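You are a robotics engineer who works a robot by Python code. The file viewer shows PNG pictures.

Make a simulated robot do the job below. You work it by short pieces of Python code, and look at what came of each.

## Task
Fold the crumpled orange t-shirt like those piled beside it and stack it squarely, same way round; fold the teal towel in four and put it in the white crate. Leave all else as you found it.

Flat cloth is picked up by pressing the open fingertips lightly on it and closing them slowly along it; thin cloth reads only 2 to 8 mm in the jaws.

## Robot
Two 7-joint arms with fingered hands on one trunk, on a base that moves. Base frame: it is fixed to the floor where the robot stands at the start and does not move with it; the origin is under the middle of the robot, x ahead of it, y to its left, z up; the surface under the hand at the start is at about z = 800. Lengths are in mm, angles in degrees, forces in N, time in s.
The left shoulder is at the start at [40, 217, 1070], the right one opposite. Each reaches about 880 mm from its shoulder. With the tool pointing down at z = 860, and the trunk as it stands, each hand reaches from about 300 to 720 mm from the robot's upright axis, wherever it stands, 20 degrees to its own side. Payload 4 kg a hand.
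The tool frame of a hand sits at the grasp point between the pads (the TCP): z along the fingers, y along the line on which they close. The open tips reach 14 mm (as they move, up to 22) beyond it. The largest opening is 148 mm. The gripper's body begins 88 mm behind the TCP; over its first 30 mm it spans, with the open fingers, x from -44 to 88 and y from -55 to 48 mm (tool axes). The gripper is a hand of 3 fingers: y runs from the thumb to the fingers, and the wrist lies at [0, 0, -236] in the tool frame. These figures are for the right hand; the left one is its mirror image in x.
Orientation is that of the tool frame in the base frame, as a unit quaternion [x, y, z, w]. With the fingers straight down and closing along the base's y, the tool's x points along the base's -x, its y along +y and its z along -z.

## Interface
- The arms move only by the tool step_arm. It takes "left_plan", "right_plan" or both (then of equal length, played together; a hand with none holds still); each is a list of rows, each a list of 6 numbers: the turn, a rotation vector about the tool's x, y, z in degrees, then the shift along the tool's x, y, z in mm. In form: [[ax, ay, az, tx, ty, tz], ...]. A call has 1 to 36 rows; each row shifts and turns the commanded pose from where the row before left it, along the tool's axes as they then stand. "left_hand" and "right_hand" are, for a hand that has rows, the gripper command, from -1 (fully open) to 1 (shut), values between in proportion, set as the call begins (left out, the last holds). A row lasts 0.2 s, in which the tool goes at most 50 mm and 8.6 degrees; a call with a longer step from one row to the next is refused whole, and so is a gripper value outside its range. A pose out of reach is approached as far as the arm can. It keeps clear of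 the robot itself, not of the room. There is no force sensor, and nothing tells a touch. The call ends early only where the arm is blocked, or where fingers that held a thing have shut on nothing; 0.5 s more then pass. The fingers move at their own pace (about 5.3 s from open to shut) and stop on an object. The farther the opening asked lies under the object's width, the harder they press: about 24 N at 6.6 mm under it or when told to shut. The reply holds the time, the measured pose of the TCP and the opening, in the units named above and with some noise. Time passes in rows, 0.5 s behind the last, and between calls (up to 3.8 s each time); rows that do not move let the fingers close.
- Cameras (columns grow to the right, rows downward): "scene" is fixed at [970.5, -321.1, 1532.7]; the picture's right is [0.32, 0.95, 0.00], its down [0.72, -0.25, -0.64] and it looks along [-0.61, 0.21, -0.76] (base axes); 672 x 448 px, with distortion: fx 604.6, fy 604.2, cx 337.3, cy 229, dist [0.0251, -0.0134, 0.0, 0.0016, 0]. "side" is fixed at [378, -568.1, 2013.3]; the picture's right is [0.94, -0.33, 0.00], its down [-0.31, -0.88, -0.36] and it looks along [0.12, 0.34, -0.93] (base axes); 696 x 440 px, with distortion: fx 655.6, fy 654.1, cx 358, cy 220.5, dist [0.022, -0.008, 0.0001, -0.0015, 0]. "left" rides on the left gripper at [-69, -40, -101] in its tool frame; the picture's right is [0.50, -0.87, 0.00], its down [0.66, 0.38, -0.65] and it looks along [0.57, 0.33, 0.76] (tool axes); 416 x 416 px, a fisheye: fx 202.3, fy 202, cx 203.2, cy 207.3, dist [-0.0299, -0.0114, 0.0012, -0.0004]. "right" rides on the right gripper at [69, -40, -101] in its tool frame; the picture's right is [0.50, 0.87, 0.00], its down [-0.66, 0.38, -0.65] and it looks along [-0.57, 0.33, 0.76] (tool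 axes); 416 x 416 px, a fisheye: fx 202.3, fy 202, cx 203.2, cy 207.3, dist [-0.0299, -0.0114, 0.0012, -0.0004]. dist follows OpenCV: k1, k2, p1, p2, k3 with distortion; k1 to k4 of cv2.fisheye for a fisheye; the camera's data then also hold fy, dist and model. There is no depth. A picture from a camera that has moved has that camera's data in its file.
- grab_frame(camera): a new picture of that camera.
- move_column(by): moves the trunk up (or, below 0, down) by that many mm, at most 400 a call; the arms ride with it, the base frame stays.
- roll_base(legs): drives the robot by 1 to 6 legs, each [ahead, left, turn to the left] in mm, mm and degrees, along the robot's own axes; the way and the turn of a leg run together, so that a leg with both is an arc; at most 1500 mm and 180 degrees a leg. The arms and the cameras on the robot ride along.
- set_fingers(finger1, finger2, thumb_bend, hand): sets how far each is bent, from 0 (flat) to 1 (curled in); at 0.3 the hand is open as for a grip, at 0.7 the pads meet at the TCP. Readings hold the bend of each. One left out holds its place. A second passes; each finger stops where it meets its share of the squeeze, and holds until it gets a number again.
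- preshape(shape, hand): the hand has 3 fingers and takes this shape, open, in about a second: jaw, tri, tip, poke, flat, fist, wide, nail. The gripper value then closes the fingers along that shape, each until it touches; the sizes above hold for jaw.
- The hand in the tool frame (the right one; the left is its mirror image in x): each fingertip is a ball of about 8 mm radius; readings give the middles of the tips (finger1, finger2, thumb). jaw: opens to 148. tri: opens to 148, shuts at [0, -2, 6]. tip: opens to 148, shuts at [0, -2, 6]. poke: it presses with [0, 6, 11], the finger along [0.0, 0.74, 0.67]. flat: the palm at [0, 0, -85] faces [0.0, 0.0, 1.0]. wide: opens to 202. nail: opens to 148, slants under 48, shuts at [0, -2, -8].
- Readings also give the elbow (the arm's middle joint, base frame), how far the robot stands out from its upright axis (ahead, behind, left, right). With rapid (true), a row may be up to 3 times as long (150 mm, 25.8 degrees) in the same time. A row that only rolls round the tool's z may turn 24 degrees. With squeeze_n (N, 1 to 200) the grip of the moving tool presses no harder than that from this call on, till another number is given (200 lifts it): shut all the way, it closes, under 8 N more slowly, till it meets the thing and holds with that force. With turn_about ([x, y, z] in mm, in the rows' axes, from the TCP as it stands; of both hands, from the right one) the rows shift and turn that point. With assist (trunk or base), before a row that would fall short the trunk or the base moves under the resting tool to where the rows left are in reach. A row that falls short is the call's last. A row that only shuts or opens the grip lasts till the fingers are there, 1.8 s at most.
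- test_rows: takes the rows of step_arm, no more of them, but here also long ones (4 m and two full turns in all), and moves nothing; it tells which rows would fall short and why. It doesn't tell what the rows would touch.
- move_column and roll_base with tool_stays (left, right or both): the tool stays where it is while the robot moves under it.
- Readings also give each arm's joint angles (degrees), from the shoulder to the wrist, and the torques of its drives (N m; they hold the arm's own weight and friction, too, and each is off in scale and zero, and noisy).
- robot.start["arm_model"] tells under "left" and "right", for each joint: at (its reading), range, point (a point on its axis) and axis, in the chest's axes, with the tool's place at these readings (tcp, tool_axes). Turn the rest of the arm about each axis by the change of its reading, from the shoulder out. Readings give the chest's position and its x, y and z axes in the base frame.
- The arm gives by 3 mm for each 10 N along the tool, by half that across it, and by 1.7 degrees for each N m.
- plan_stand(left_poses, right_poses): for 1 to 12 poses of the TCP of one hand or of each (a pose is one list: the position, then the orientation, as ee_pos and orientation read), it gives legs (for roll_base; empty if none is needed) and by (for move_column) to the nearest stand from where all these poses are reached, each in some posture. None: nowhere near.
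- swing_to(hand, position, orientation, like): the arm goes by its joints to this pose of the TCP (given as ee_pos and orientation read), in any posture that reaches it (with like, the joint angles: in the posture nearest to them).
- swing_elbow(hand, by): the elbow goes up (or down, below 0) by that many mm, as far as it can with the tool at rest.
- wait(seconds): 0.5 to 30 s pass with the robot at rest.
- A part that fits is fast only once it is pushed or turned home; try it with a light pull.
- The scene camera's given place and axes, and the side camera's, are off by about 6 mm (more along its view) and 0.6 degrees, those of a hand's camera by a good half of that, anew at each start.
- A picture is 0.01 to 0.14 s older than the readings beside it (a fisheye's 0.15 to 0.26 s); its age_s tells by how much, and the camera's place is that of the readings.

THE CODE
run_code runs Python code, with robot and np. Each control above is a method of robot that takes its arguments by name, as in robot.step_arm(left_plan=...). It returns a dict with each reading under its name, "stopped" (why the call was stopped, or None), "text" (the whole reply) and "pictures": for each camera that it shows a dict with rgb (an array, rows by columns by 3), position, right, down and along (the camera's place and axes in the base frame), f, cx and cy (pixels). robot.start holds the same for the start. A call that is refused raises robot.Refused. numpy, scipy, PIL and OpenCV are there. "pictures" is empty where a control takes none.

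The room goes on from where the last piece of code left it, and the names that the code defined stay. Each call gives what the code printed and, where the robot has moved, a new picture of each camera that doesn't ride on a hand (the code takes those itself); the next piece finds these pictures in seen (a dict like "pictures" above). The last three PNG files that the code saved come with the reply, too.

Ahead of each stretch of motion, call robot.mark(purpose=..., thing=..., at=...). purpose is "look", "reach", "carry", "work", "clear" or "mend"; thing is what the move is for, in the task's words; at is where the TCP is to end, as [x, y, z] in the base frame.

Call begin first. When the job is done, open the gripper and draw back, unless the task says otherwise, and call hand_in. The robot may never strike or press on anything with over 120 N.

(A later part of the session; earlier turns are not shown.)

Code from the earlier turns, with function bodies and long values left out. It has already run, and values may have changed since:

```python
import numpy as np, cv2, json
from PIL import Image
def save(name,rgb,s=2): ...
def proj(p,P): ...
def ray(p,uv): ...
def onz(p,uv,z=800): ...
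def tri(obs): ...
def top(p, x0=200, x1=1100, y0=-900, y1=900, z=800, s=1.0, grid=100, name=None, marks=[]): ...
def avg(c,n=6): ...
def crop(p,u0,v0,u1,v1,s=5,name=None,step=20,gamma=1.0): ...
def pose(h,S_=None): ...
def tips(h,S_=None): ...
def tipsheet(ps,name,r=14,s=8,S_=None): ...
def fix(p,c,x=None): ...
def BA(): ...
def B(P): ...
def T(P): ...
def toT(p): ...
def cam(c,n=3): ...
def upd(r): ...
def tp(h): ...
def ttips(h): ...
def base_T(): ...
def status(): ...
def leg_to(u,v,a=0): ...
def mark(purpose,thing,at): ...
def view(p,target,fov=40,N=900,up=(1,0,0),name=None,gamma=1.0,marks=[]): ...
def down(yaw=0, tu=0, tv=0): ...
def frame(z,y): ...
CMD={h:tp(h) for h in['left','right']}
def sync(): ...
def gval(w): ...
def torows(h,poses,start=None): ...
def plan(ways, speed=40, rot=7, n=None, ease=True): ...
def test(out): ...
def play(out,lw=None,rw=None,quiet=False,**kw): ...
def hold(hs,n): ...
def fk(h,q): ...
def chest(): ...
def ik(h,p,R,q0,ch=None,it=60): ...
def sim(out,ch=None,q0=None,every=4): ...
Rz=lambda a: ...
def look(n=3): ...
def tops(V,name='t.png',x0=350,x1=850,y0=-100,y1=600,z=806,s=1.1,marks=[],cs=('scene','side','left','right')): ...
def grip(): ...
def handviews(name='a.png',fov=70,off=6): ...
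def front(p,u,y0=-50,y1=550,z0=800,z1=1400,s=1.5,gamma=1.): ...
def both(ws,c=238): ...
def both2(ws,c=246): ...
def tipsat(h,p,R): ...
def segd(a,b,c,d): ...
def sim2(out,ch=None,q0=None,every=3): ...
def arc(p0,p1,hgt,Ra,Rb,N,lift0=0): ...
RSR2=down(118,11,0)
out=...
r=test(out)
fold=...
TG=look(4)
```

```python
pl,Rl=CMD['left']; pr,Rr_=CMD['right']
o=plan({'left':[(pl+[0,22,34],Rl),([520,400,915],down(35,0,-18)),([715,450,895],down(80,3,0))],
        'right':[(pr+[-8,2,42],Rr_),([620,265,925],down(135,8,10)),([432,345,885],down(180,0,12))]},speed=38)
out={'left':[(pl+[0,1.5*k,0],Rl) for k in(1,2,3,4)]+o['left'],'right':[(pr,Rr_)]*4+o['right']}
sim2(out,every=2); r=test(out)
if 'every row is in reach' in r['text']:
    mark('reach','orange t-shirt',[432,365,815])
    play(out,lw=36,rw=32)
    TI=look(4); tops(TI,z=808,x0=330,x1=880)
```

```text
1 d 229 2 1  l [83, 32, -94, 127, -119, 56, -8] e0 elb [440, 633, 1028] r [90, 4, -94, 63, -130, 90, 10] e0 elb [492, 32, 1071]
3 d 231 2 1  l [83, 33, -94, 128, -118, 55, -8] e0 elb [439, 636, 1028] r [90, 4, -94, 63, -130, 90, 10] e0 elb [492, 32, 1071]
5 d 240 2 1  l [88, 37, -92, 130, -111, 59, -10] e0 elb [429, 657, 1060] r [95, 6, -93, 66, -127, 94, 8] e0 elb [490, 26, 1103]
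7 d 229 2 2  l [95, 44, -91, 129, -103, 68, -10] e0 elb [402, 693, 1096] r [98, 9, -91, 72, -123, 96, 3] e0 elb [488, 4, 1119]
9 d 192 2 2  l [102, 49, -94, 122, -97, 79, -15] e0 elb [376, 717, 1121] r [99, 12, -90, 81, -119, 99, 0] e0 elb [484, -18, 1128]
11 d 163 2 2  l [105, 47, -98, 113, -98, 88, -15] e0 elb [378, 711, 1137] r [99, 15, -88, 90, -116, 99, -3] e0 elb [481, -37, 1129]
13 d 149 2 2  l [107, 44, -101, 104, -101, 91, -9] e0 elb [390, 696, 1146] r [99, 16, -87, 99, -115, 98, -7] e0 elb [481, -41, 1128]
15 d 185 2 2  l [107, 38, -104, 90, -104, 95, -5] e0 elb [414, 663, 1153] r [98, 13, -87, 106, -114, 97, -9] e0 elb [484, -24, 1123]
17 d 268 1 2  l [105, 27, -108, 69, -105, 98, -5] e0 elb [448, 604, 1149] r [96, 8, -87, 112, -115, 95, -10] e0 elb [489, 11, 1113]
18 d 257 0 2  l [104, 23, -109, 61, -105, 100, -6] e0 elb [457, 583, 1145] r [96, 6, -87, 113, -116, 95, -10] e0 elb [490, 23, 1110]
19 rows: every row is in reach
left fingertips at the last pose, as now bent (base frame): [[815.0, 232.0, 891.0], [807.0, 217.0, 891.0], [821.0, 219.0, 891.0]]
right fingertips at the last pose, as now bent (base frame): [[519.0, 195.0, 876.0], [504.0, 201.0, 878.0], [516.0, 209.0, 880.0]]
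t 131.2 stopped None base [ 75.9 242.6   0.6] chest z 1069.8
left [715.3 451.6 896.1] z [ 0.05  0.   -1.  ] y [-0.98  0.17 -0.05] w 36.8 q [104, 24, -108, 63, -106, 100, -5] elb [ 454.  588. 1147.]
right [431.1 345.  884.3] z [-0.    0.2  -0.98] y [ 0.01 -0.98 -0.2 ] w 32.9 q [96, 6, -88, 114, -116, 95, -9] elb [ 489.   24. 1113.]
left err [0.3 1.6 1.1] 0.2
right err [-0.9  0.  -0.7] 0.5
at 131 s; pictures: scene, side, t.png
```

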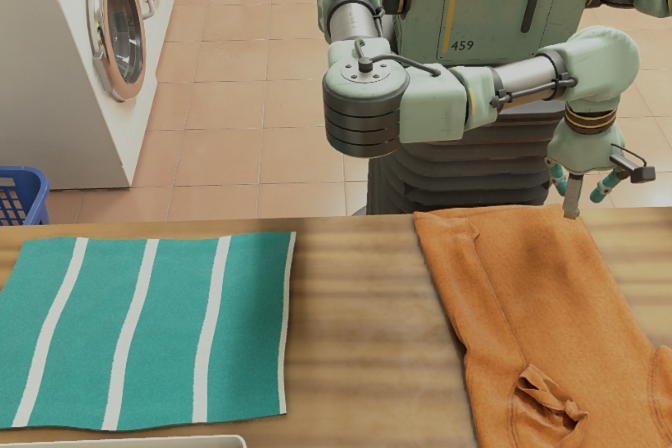

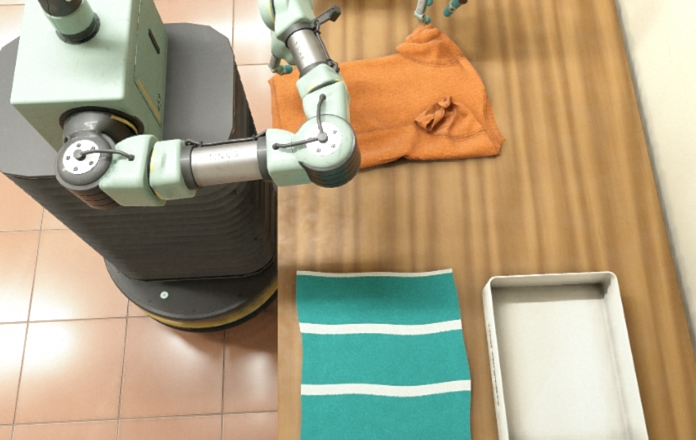

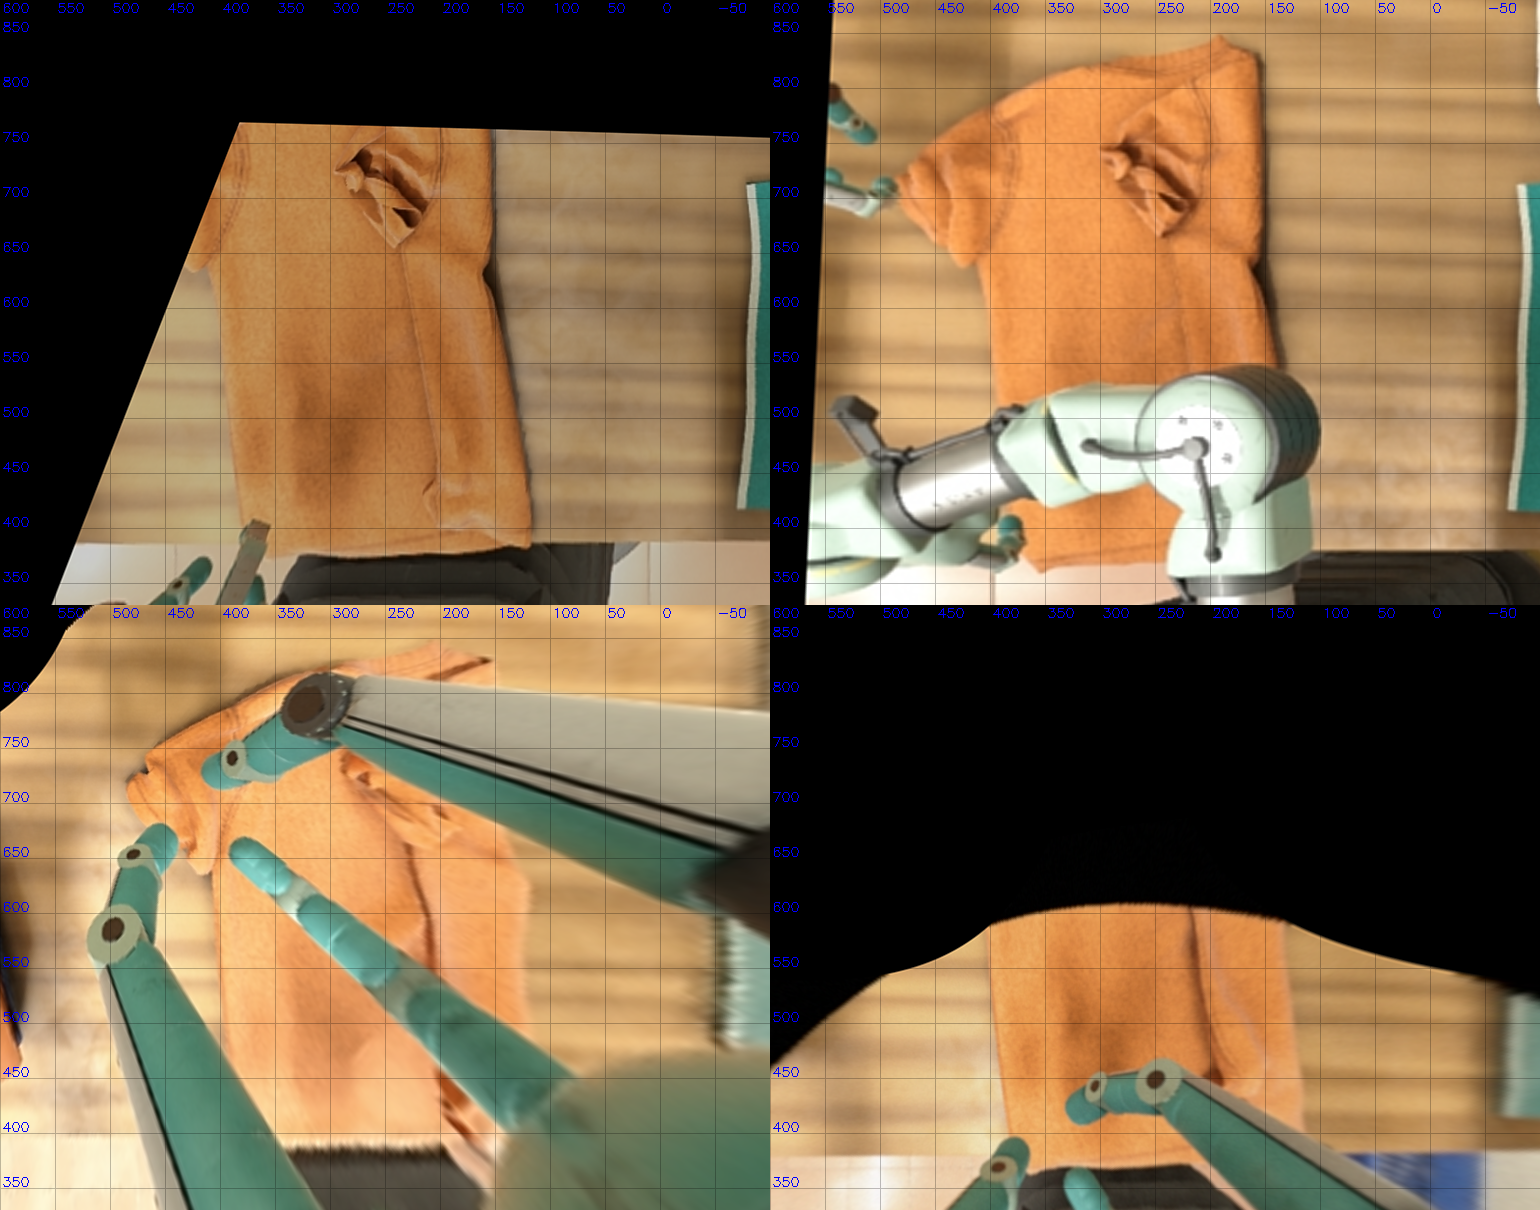

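```python
TI=look(8)
crop(TI['scene'],495,350,615,448,10,'a.png',gamma=.7)
crop(TI['side'],385,15,515,170,7,'b.png')
a=view(TI['left'],[700,445,812],fov=55,N=750,gamma=1.6); b=view(TI['left'],[710,255,815],fov=35,N=750,up=(0,0,1),gamma=1.6)
Image.fromarray(np.hstack([a['im'],b['im']])).save('c.png')
```

```text
at 131 s; pictures: a.png, b.png, c.png
```

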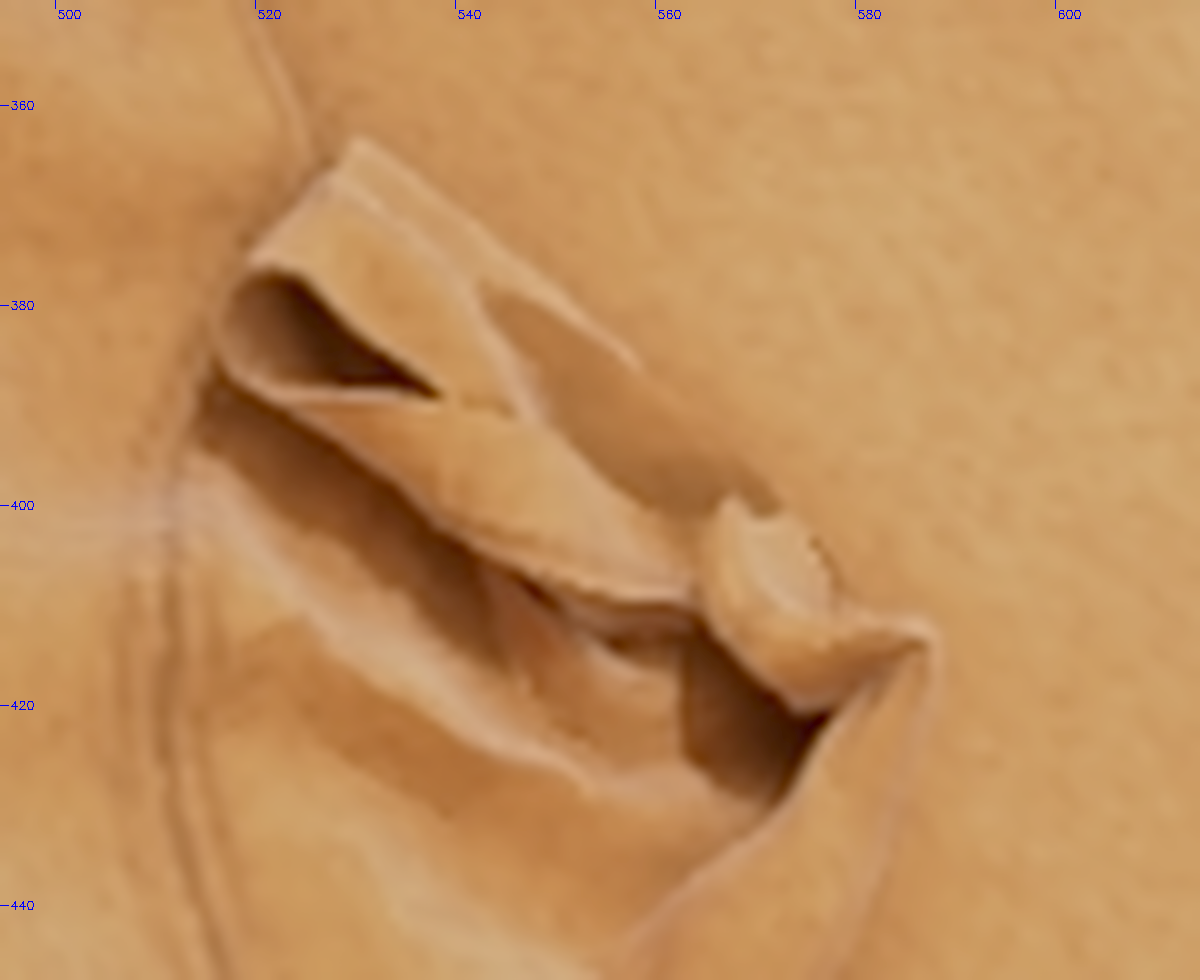

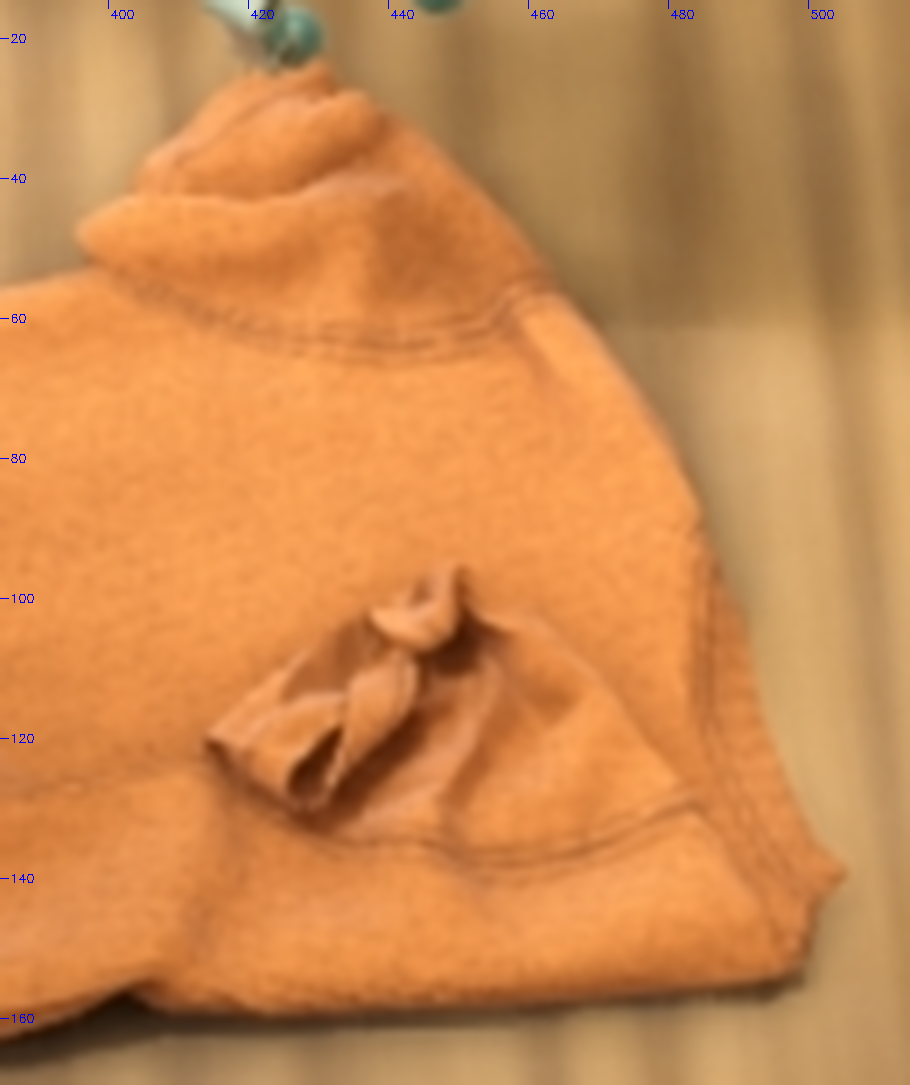

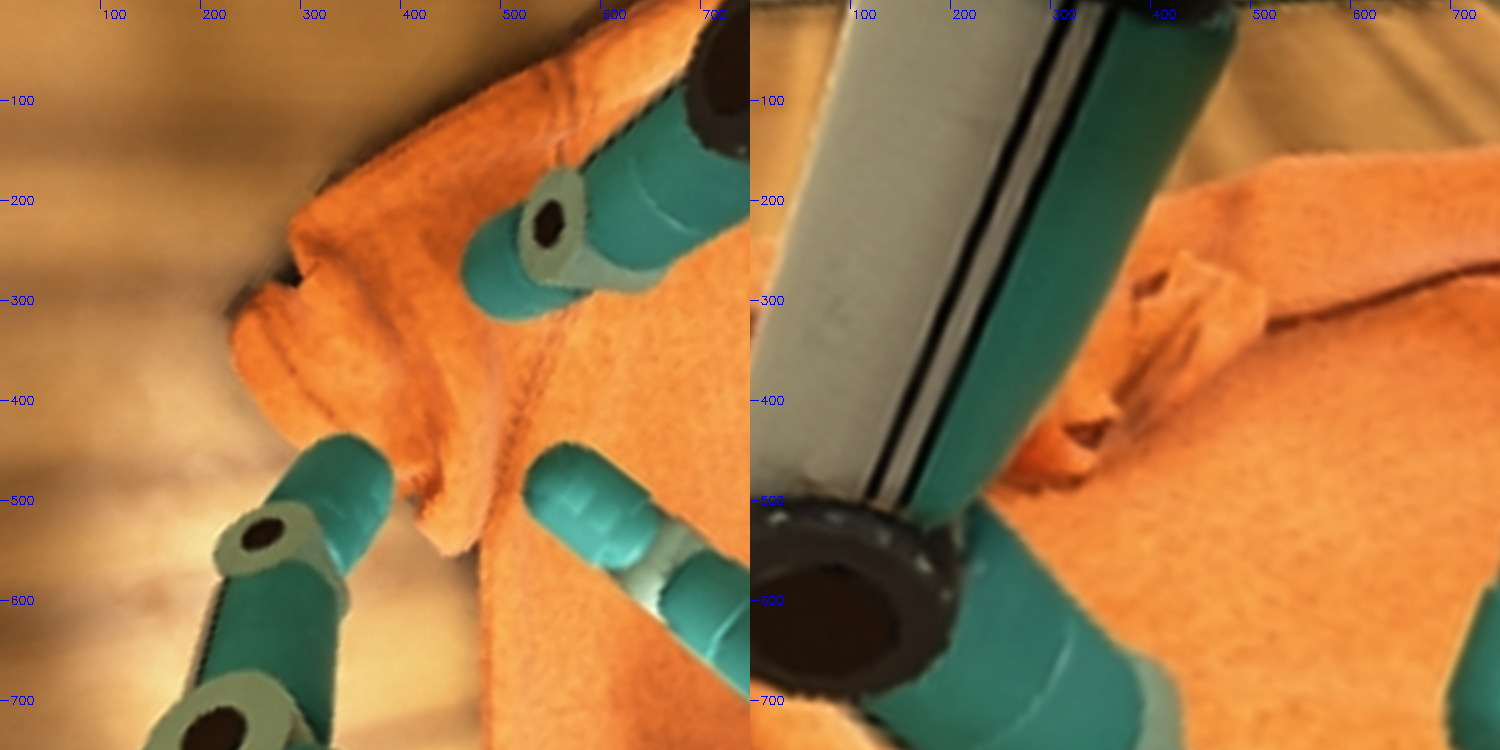

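```python
sc,sd=TI['scene'],TI['side']
for n,o in dict(loop=[(sc,(522,376.5)),(sd,(425.5,124))],loopend=[(sc,(538,389)),(sd,(433,118.5))],lipmid=[(sc,(555,408)),(sd,(443.5,112))],curl=[(sc,(567,399.5)),(sd,(438,102))],tip=[(sc,(587,413)),(sd,(450,95.5))],
   base=[(sc,(530,363.5)),(sd,(414,120.5))],seam=[(sc,(511.5,420)),(sd,(453,138))]).items():
    X,e=tri(o); print(n,X.round(),np.round(e,1))
Image.fromarray(np.hstack([top(TI[c],620,800,180,340,z=820,s=4,grid=20) for c in('scene','side')])).save('a.png')
```

```text
loop [684. 219. 833.] [1.2 1.2]
loopend [701. 235. 830.] [0.3 0.3]
lipmid [724. 250. 826.] [0.1 0.1]
curl [715. 269. 831.] [2.5 2.5]
tip [738. 280. 842.] [0.5 0.5]
base [662. 236. 823.] [0.3 0.3]
seam [738. 193. 824.] [2.3 2.3]
at 131 s; pictures: a.png
```

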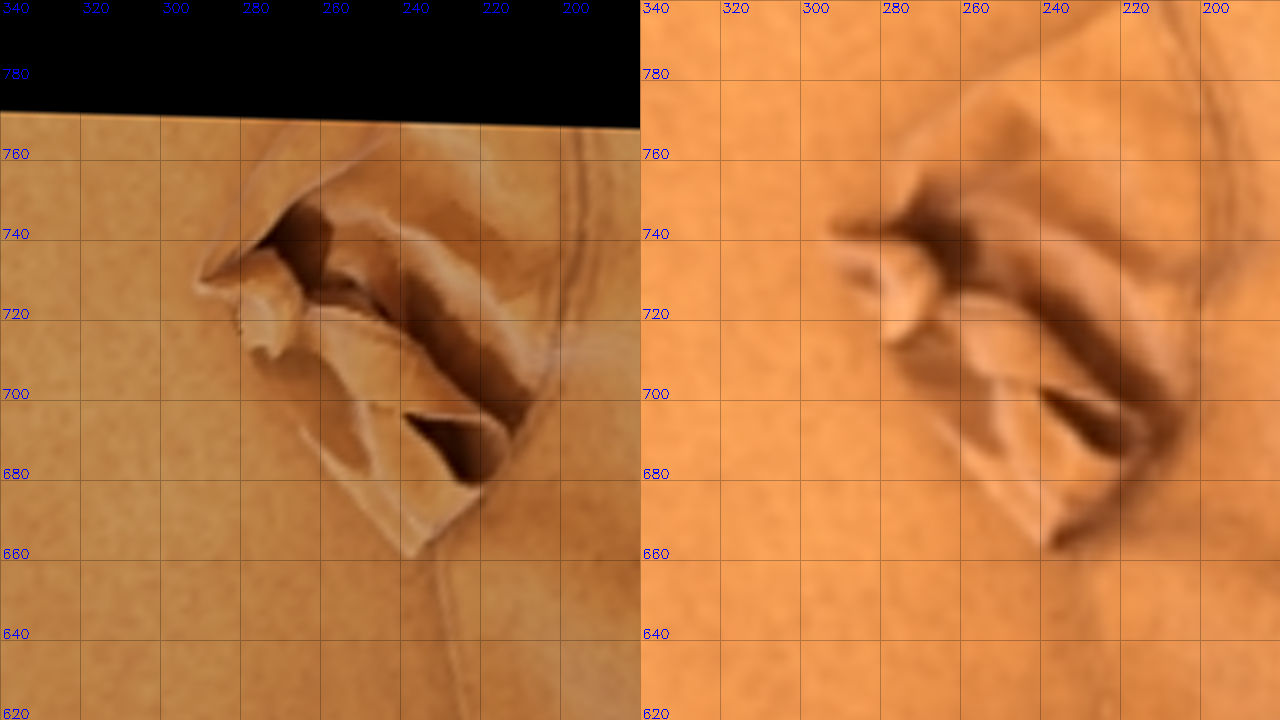

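```python
GC=np.array([703,243,827.]); RC=down(45,3,-3)
mark('reach','orange t-shirt',GC)
out=plan({'left':[([708,300,890],down(55,3,-3)),(GC+[0,4,35],RC),(GC,RC)]},speed=36)
sim2(out,every=3); r=test(out)
if 'every row is in reach' in r['text']:
    play(out,lw=28)
    pa=cam('left')
    play(hold(['left'],2),lw=0); grip()
    pb=cam('left'); p,R=tp('left')
    Image.fromarray(np.hstack([view(q,p+R.apply([0,0,6]),fov=70,N=750,up=(0,0,1),gamma=1.4)['im'] for q in(pa,pb)])).save('a.png')
```

```text
2 d 215 1 2  l [103, 15, -106, 60, -104, 99, -13] e0 elb [473, 531, 1141] r [96, 6, -88, 113, -116, 94, -10] e0 elb [490, 22, 1110]
5 d 150 1 2  l [100, 3, -105, 53, -103, 97, -24] e0 elb [483, 453, 1125] r [96, 6, -88, 113, -116, 94, -10] e0 elb [490, 22, 1110]
7 d 138 1 2  l [95, 1, -105, 52, -104, 92, -24] e0 elb [485, 442, 1095] r [96, 6, -88, 113, -116, 94, -10] e0 elb [490, 22, 1110]
8 rows: every row is in reach
left fingertips at the last pose, as now bent (base frame): [[759.0, 48.0, 821.0], [720.0, 27.0, 821.0], [758.0, 3.0, 824.0]]
t 134.1 stopped None base [ 75.9 242.6   0.6] chest z 1069.8
left [704.9 244.  828.3] z [ 0.05 -0.05 -1.  ] y [-0.71  0.7  -0.07] w 27.8 q [96, 2, -105, 54, -104, 92, -23] elb [ 484.  446. 1101.]
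right [431.3 344.3 884.5] z [-0.    0.2  -0.98] y [ 0.   -0.98 -0.2 ] w 32.9 q [96, 6, -87, 114, -116, 95, -9] elb [ 489.   24. 1112.]
left err [1.9 1.  1.3] 0.3
t 136.2 stopped None base [ 75.9 242.6   0.6] chest z 1069.8
left [704.6 245.  828. ] z [ 0.05 -0.05 -1.  ] y [-0.71  0.7  -0.07] w 0.0 q [96, 2, -105, 54, -104, 92, -23] elb [ 485.  447. 1101.]
right [431.3 344.3 884.5] z [-0.    0.2  -0.98] y [ 0.01 -0.98 -0.2 ] w 32.9 q [96, 6, -87, 114, -116, 95, -9] elb [ 489.   24. 1112.]
left err [1.6 2.  1. ] 0.3
left [[-6.6, 6.0, 8.3], [6.8, 5.3, 8.1], [-0.4, -7.7, 7.4]] [0.68, 0.69, 0.7] 0.0
right [[20.7, 12.3, 5.7], [-21.2, 13.1, 5.5], [-0.9, -24.1, 6.5]] [0.61, 0.61, 0.61] 32.9
at 136 s; pictures: scene, side, a.png
```

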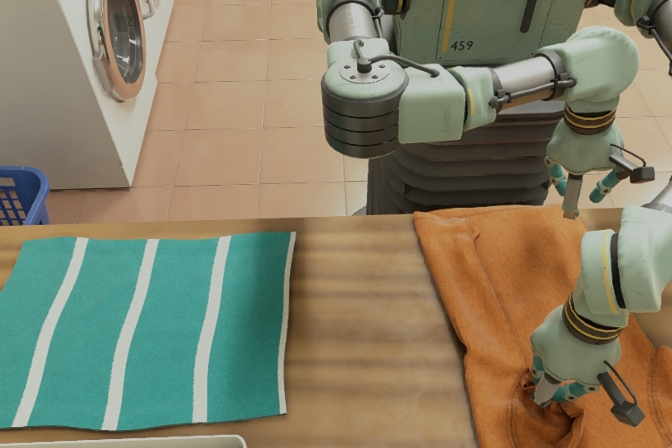

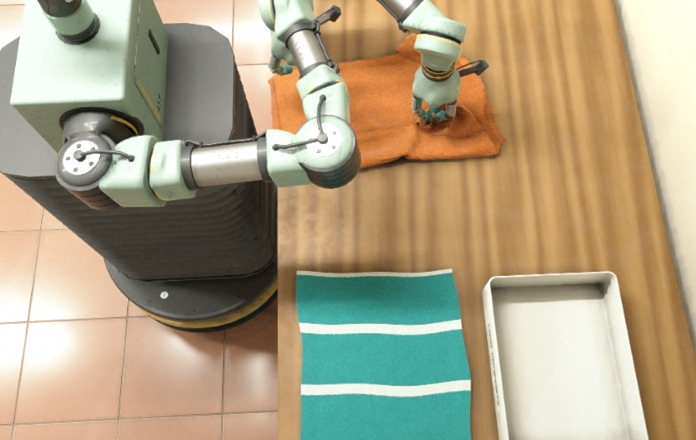

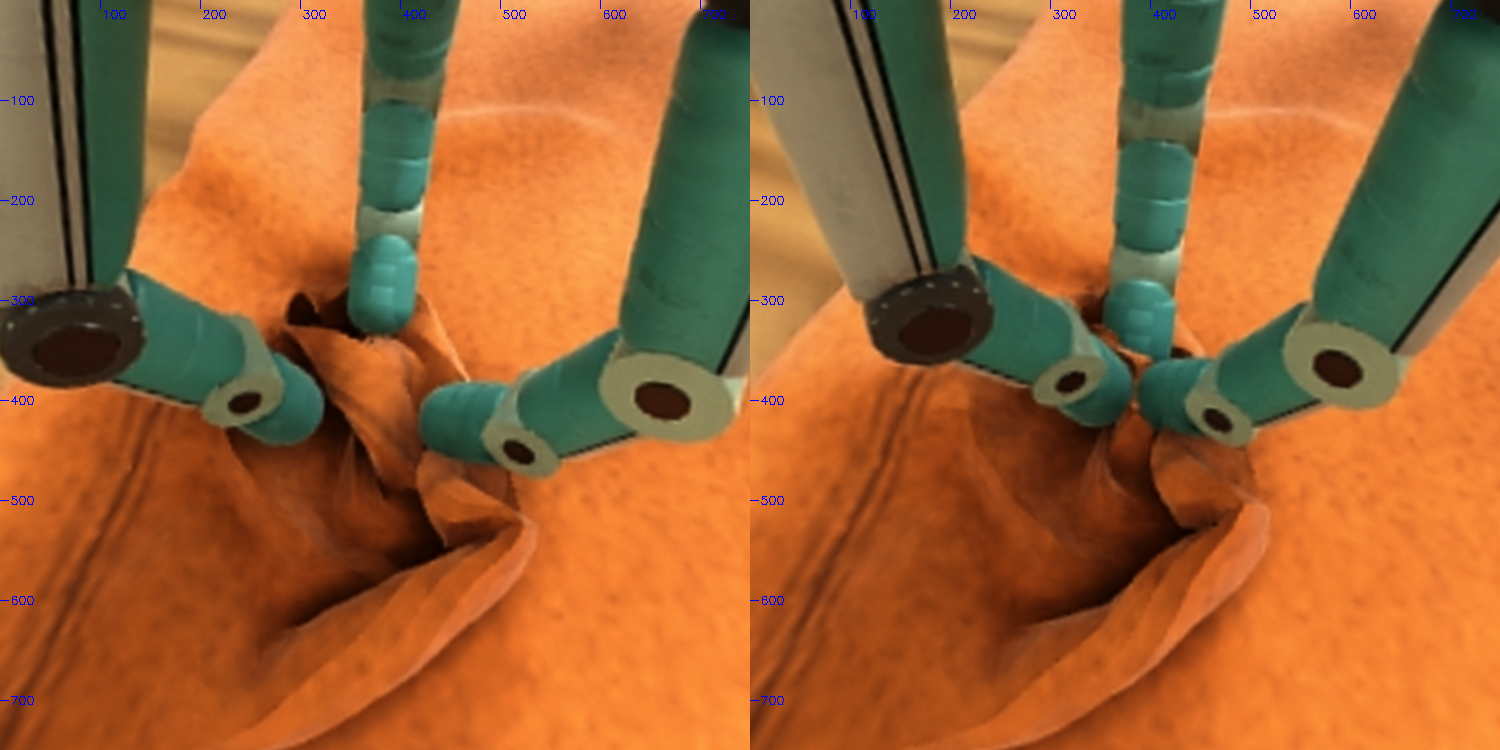

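```python
mark('work','orange t-shirt',GC+[-32,42,2])
play(plan({'left':[(GC+[-14,18,14],down(42,3,-10)),(GC+[-32,42,3],down(40,2,-16))]},speed=12))
TJ=look(4)
Image.fromarray(np.hstack([top(TJ[c],600,860,130,380,z=818,s=2.8,grid=50) for c in('scene','side')])).save('a.png')
p,R=tp('left'); view(TJ['left'],p+R.apply([0,0,6]),fov=80,N=750,up=(0,0,1),gamma=1.4,name='b.png');
```

```text
t 138.2 stopped None base [ 75.9 242.6   0.6] chest z 1069.8
left [672.  287.5 831.1] z [ 0.04 -0.28 -0.96] y [-0.64  0.73 -0.23] w 0.0 q [93, 20, -98, 75, -101, 83, -21] elb [ 472.  558. 1087.]
right [431.3 344.8 884.4] z [-0.    0.2  -0.98] y [ 0.   -0.98 -0.2 ] w 32.9 q [96, 6, -87, 114, -116, 95, -10] elb [ 489.   24. 1112.]
left err [1.  2.5 1.1] 0.2
at 139 s; pictures: scene, side, a.png, b.png
```

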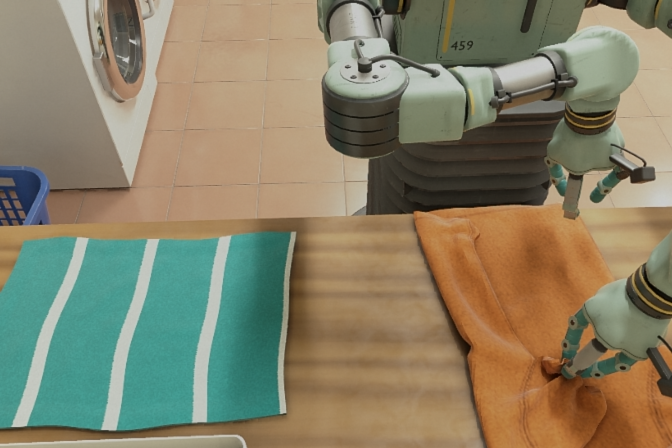

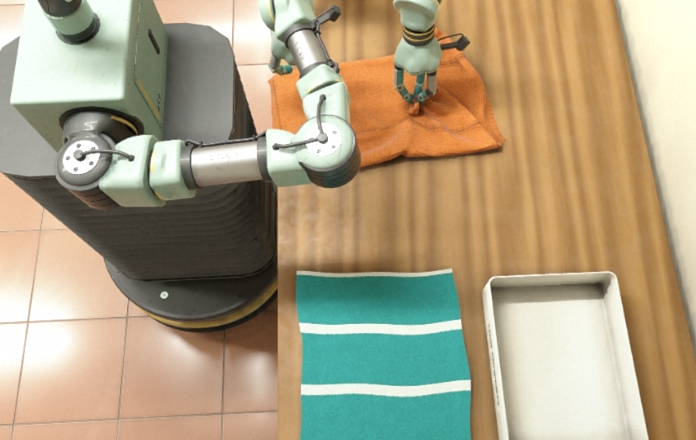

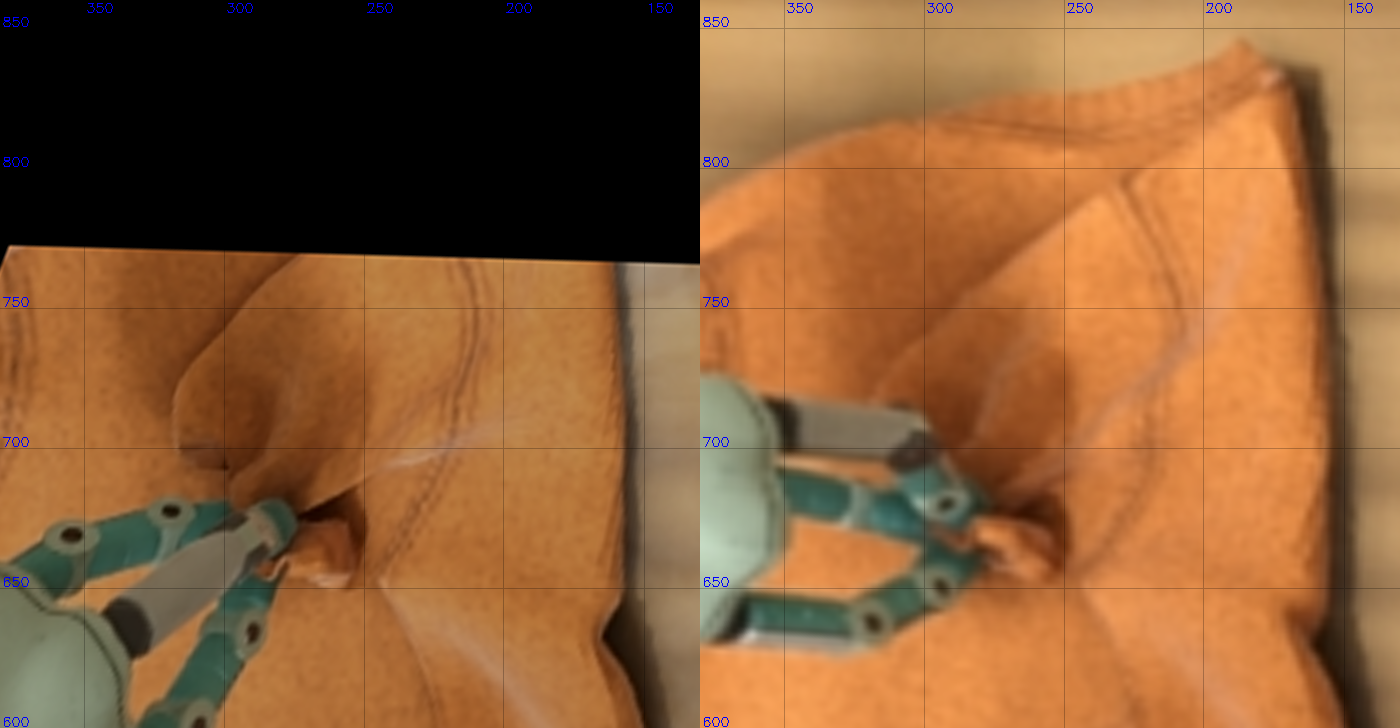

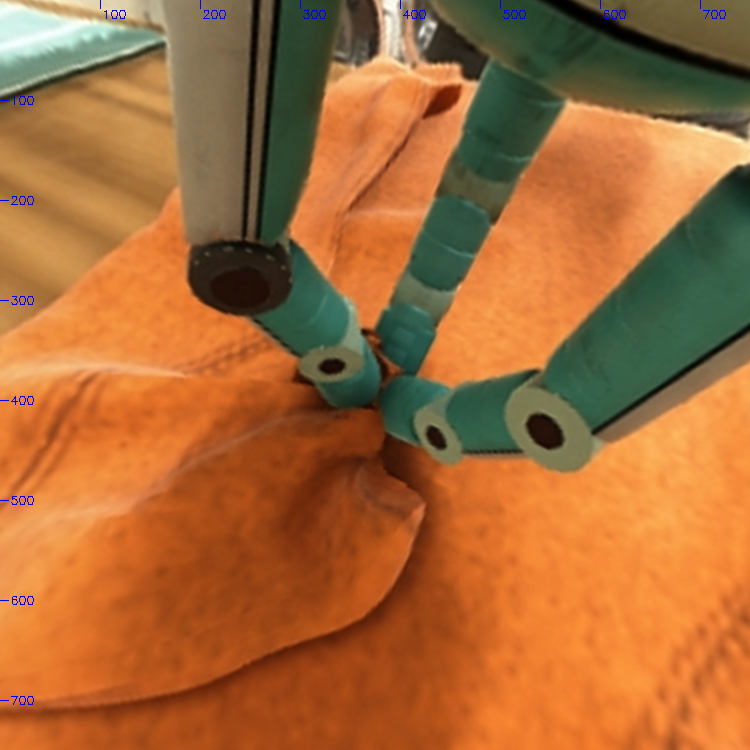

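```python
GL=np.array([703,468,814.5]); RL_=down(97,0,0)
GR=np.array([411,368,814.]); RR_=down(180,0,3)
pl,Rl=CMD['left']; pr,Rr_=CMD['right']
o=plan({'left':[(pl+[4,4,42],Rl),(GL+[-2,-25,62],down(90,0,-4)),(GL+[0,0,45],RL_)],
        'right':[(pr+[-3,3,-4],None),(GR+[4,-8,52],down(180,0,7)),(GR+[0,-2,45],RR_)]},speed=36)
out={'left':[(pl+np.array([1.2,-1.5,0])*k,Rl) for k in(1,2,3)]+o['left'],'right':[(pr,Rr_)]*3+o['right']}
sim2(out,every=3); r=test(out)
if 'every row is in reach' in r['text']:
    mark('reach','orange t-shirt',GL)
    play(out,lw=34,rw=32)
    TK=look(4); tops(TK,z=808,x0=330,x1=880,marks=[GL,GR])
```

```text
2 d 196 1 2  l [93, 18, -98, 72, -101, 83, -23] e0 elb [476, 548, 1083] r [96, 6, -88, 113, -116, 95, -10] e0 elb [490, 22, 1110]
5 d 207 1 2  l [98, 19, -99, 71, -100, 89, -18] e0 elb [471, 555, 1114] r [96, 4, -88, 113, -116, 95, -9] e0 elb [490, 32, 1108]
8 d 228 1 2  l [100, 22, -102, 69, -102, 93, -5] e0 elb [464, 574, 1123] r [96, 2, -89, 112, -116, 96, -8] e0 elb [489, 45, 1110]
11 d 229 0 2  l [101, 25, -106, 63, -103, 99, 3] e0 elb [457, 593, 1128] r [96, 0, -90, 111, -116, 97, -8] e0 elb [488, 60, 1111]
13 d 208 0 1  l [101, 26, -108, 62, -106, 99, 10] e0 elb [456, 596, 1123] r [97, -4, -92, 107, -115, 99, -9] e0 elb [484, 85, 1115]
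14 rows: every row is in reach
left fingertips at the last pose, as now bent (base frame): [[806.0, 251.0, 853.0], [803.0, 236.0, 853.0], [817.0, 241.0, 854.0]]
right fingertips at the last pose, as now bent (base frame): [[516.0, 212.0, 852.0], [476.0, 224.0, 852.0], [507.0, 252.0, 854.0]]
t 146.3 stopped None base [ 75.9 242.6   0.6] chest z 1069.8
left [703.8 470.1 860.8] z [-0. -0. -1.] y [-0.99 -0.12  0.  ] w 36.3 q [101, 26, -108, 64, -106, 100, 10] elb [ 453.  599. 1127.]
right [410.  365.9 858.1] z [ 0.    0.05 -1.  ] y [ 0.01 -1.   -0.05] w 32.9 q [98, -4, -92, 108, -115, 99, -8] elb [ 483.   86. 1118.]
left err [0.8 2.1 1.3] 0.2
right err [-1.  -0.1 -0.9] 0.4
at 146 s; pictures: scene, side, t.png
```

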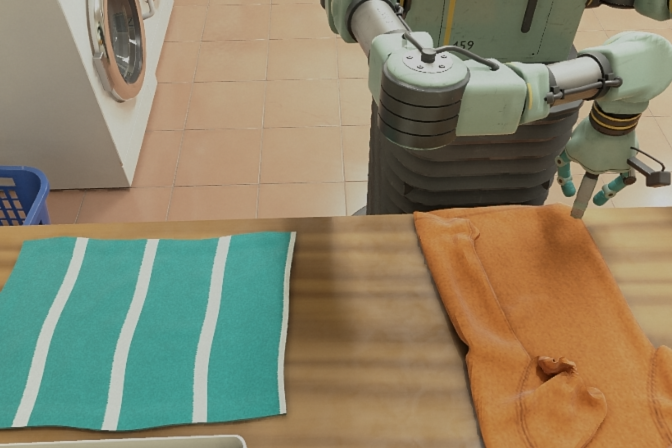

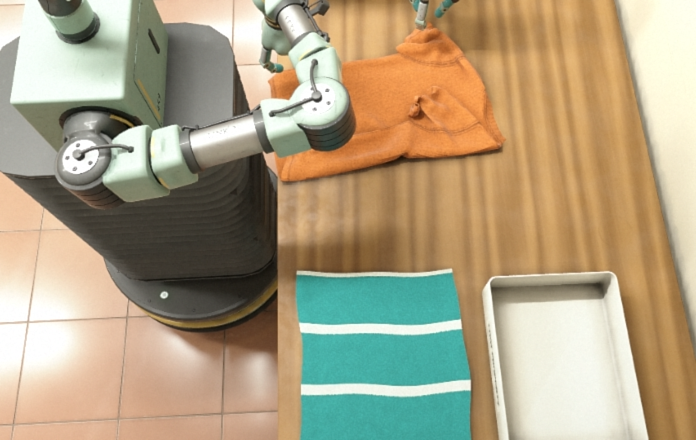

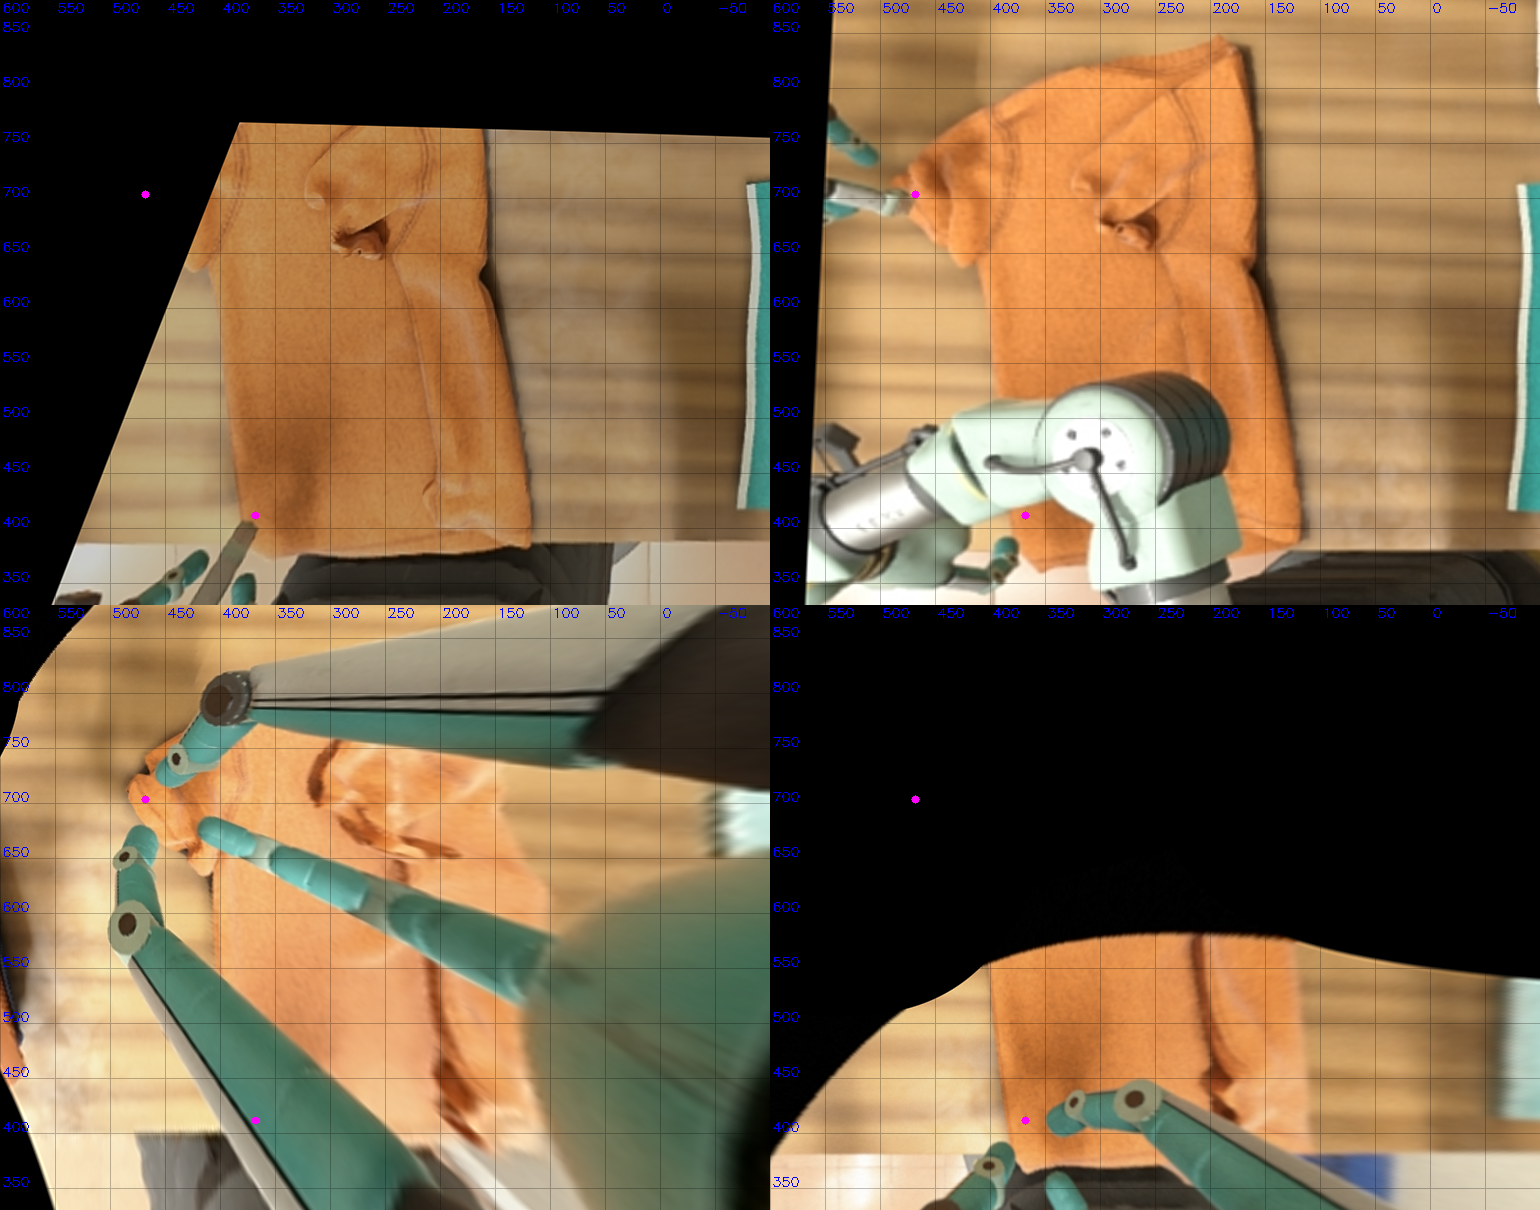

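```python
GL=np.array([700,463,813.]); GR=np.array([413,368,815.])
mark('reach','orange t-shirt',GL)
play(plan({'left':[(GL,RL_)],'right':[(GR,RR_)]},speed=18))
play(hold(['left','right'],2),lw=0,rw=0); grip(); handviews('a.png',fov=80)
```

```text
t 147.8 stopped None base [ 75.9 242.6   0.6] chest z 1069.9
left [700.4 464.1 814.6] z [-0. -0. -1.] y [-0.99 -0.12  0.  ] w 30.6 q [96, 26, -108, 65, -107, 95, 14] elb [ 457.  600. 1100.]
right [411.9 367.4 816.5] z [ 0.    0.05 -1.  ] y [ 0.01 -1.   -0.05] w 32.9 q [94, -5, -96, 108, -119, 96, -6] elb [ 485.   89. 1090.]
left err [0.4 1.1 1.6] 0.2
right err [-1.1 -0.6  1.5] 0.4
t 150.3 stopped None base [ 75.9 242.7   0.6] chest z 1069.8
left [700.6 464.2 814.6] z [-0. -0. -1.] y [-0.99 -0.12  0.  ] w 17.7 q [96, 26, -108, 65, -107, 95, 14] elb [ 457.  600. 1100.]
right [411.9 368.1 817. ] z [ 0.    0.05 -1.  ] y [ 0.01 -1.   -0.05] w 0.0 q [94, -5, -96, 108, -119, 96, -6] elb [ 485.   89. 1090.]
left err [0.6 1.2 1.6] 0.2
right err [-1.1  0.1  2. ] 0.3
left [[-7.6, 3.4, 2.3], [7.8, 4.4, 1.9], [-0.1, -10.7, 3.3]] [0.71, 0.71, 0.66] 17.7
right [[9.9, 7.4, 6.3], [-5.5, 4.3, 7.1], [-0.2, -4.1, 6.7]] [0.68, 0.7, 0.7] 0.0
at 150 s; pictures: scene, side, a.png
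```

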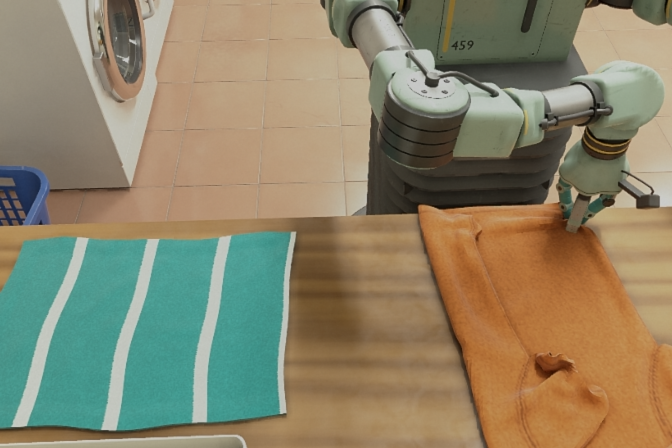

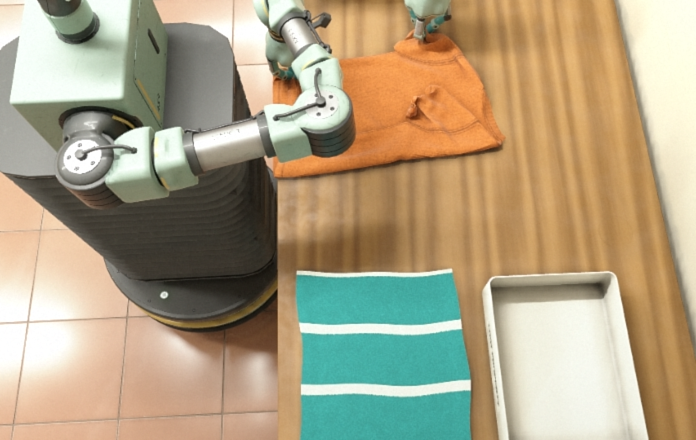

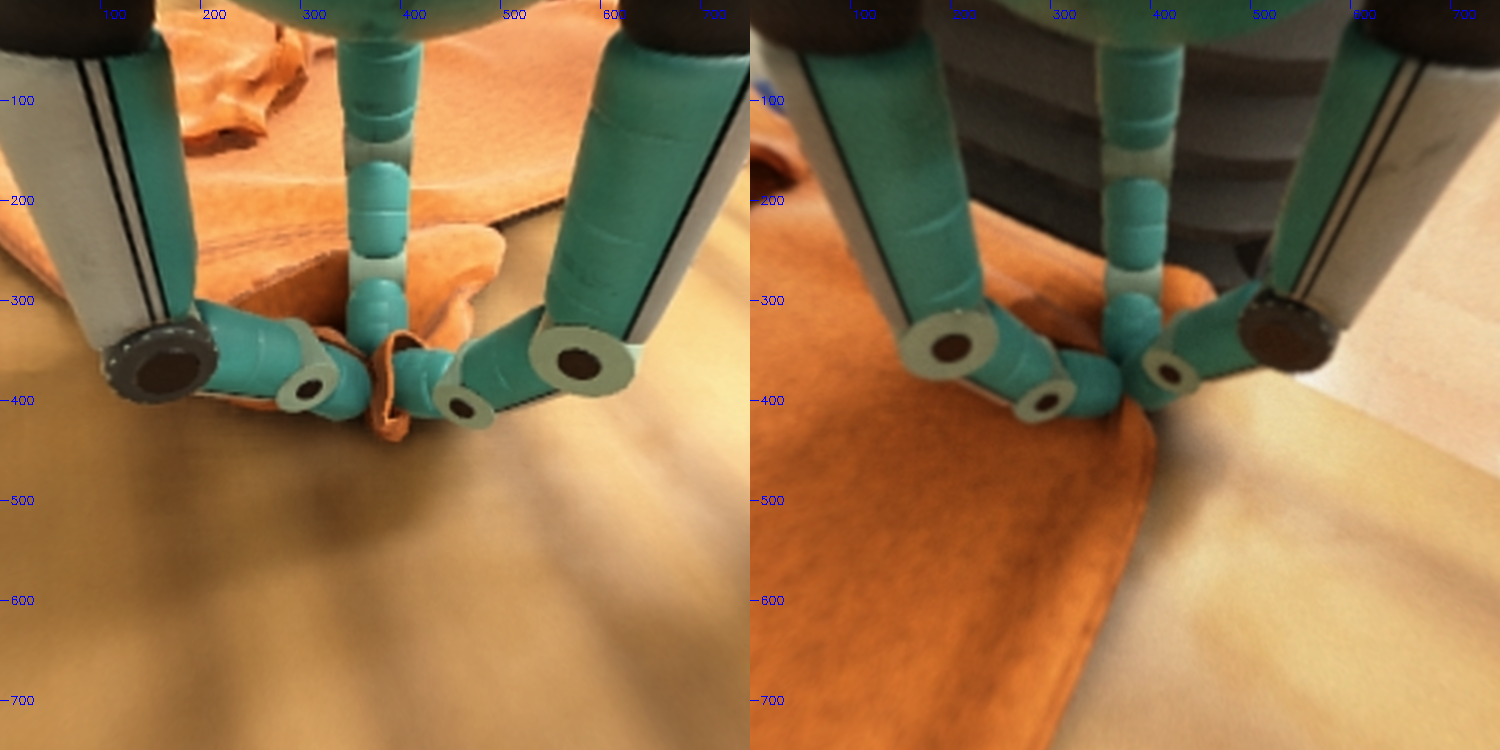

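```python
mark('work','orange t-shirt',[738,478,824])
out=plan({'left':[([712,470,826],down(97,2,0)),([738,478,824],down(97,5,0))],'right':[([426,373,826],RR_),([460,384,824],down(180,0,6))]},speed=11)
sim2(out,every=3); r=test(out)
if 'every row is in reach' in r['text']:
    play(out); grip()
    TL=look(4); tops(TL,z=808,x0=340,x1=890)
```

```text
2 d 212 0 1  l [97, 26, -107, 61, -107, 94, 12] e0 elb [459, 596, 1101] r [94, -4, -96, 103, -117, 95, -11] e0 elb [486, 87, 1094]
5 d 212 1 1  l [96, 24, -107, 56, -107, 92, 9] e0 elb [463, 587, 1095] r [93, -3, -96, 98, -117, 93, -16] e0 elb [487, 83, 1088]
6 rows: every row is in reach
left fingertips at the last pose, as now bent (base frame): [[845.0, 250.0, 823.0], [842.0, 234.0, 823.0], [858.0, 239.0, 823.0]]
right fingertips at the last pose, as now bent (base frame): [[559.0, 223.0, 817.0], [546.0, 230.0, 816.0], [553.0, 236.0, 817.0]]
t 152.0 stopped None base [ 75.9 242.6   0.6] chest z 1069.8
left [738.7 479.1 825.3] z [ 0.08  0.   -1.  ] y [-0.99 -0.12 -0.08] w 17.5 q [96, 25, -107, 58, -108, 92, 10] elb [ 460.  590. 1100.]
right [459.  383.6 823.5] z [-0.   0.1 -1. ] y [ 0.  -1.  -0.1] w 0.0 q [94, -4, -96, 99, -116, 93, -15] elb [ 486.   83. 1091.]
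left err [0.7 1.1 1.3] 0.2
right err [-1.  -0.4 -0.5] 0.5
left [[-7.6, 3.4, 2.3], [7.8, 4.4, 1.9], [-0.1, -10.7, 3.3]] [0.71, 0.71, 0.66] 17.5
right [[9.9, 7.4, 6.3], [-5.5, 4.3, 7.1], [-0.2, -4.1, 6.7]] [0.68, 0.7, 0.7] 0.0
at 152 s; pictures: scene, side, t.png
```

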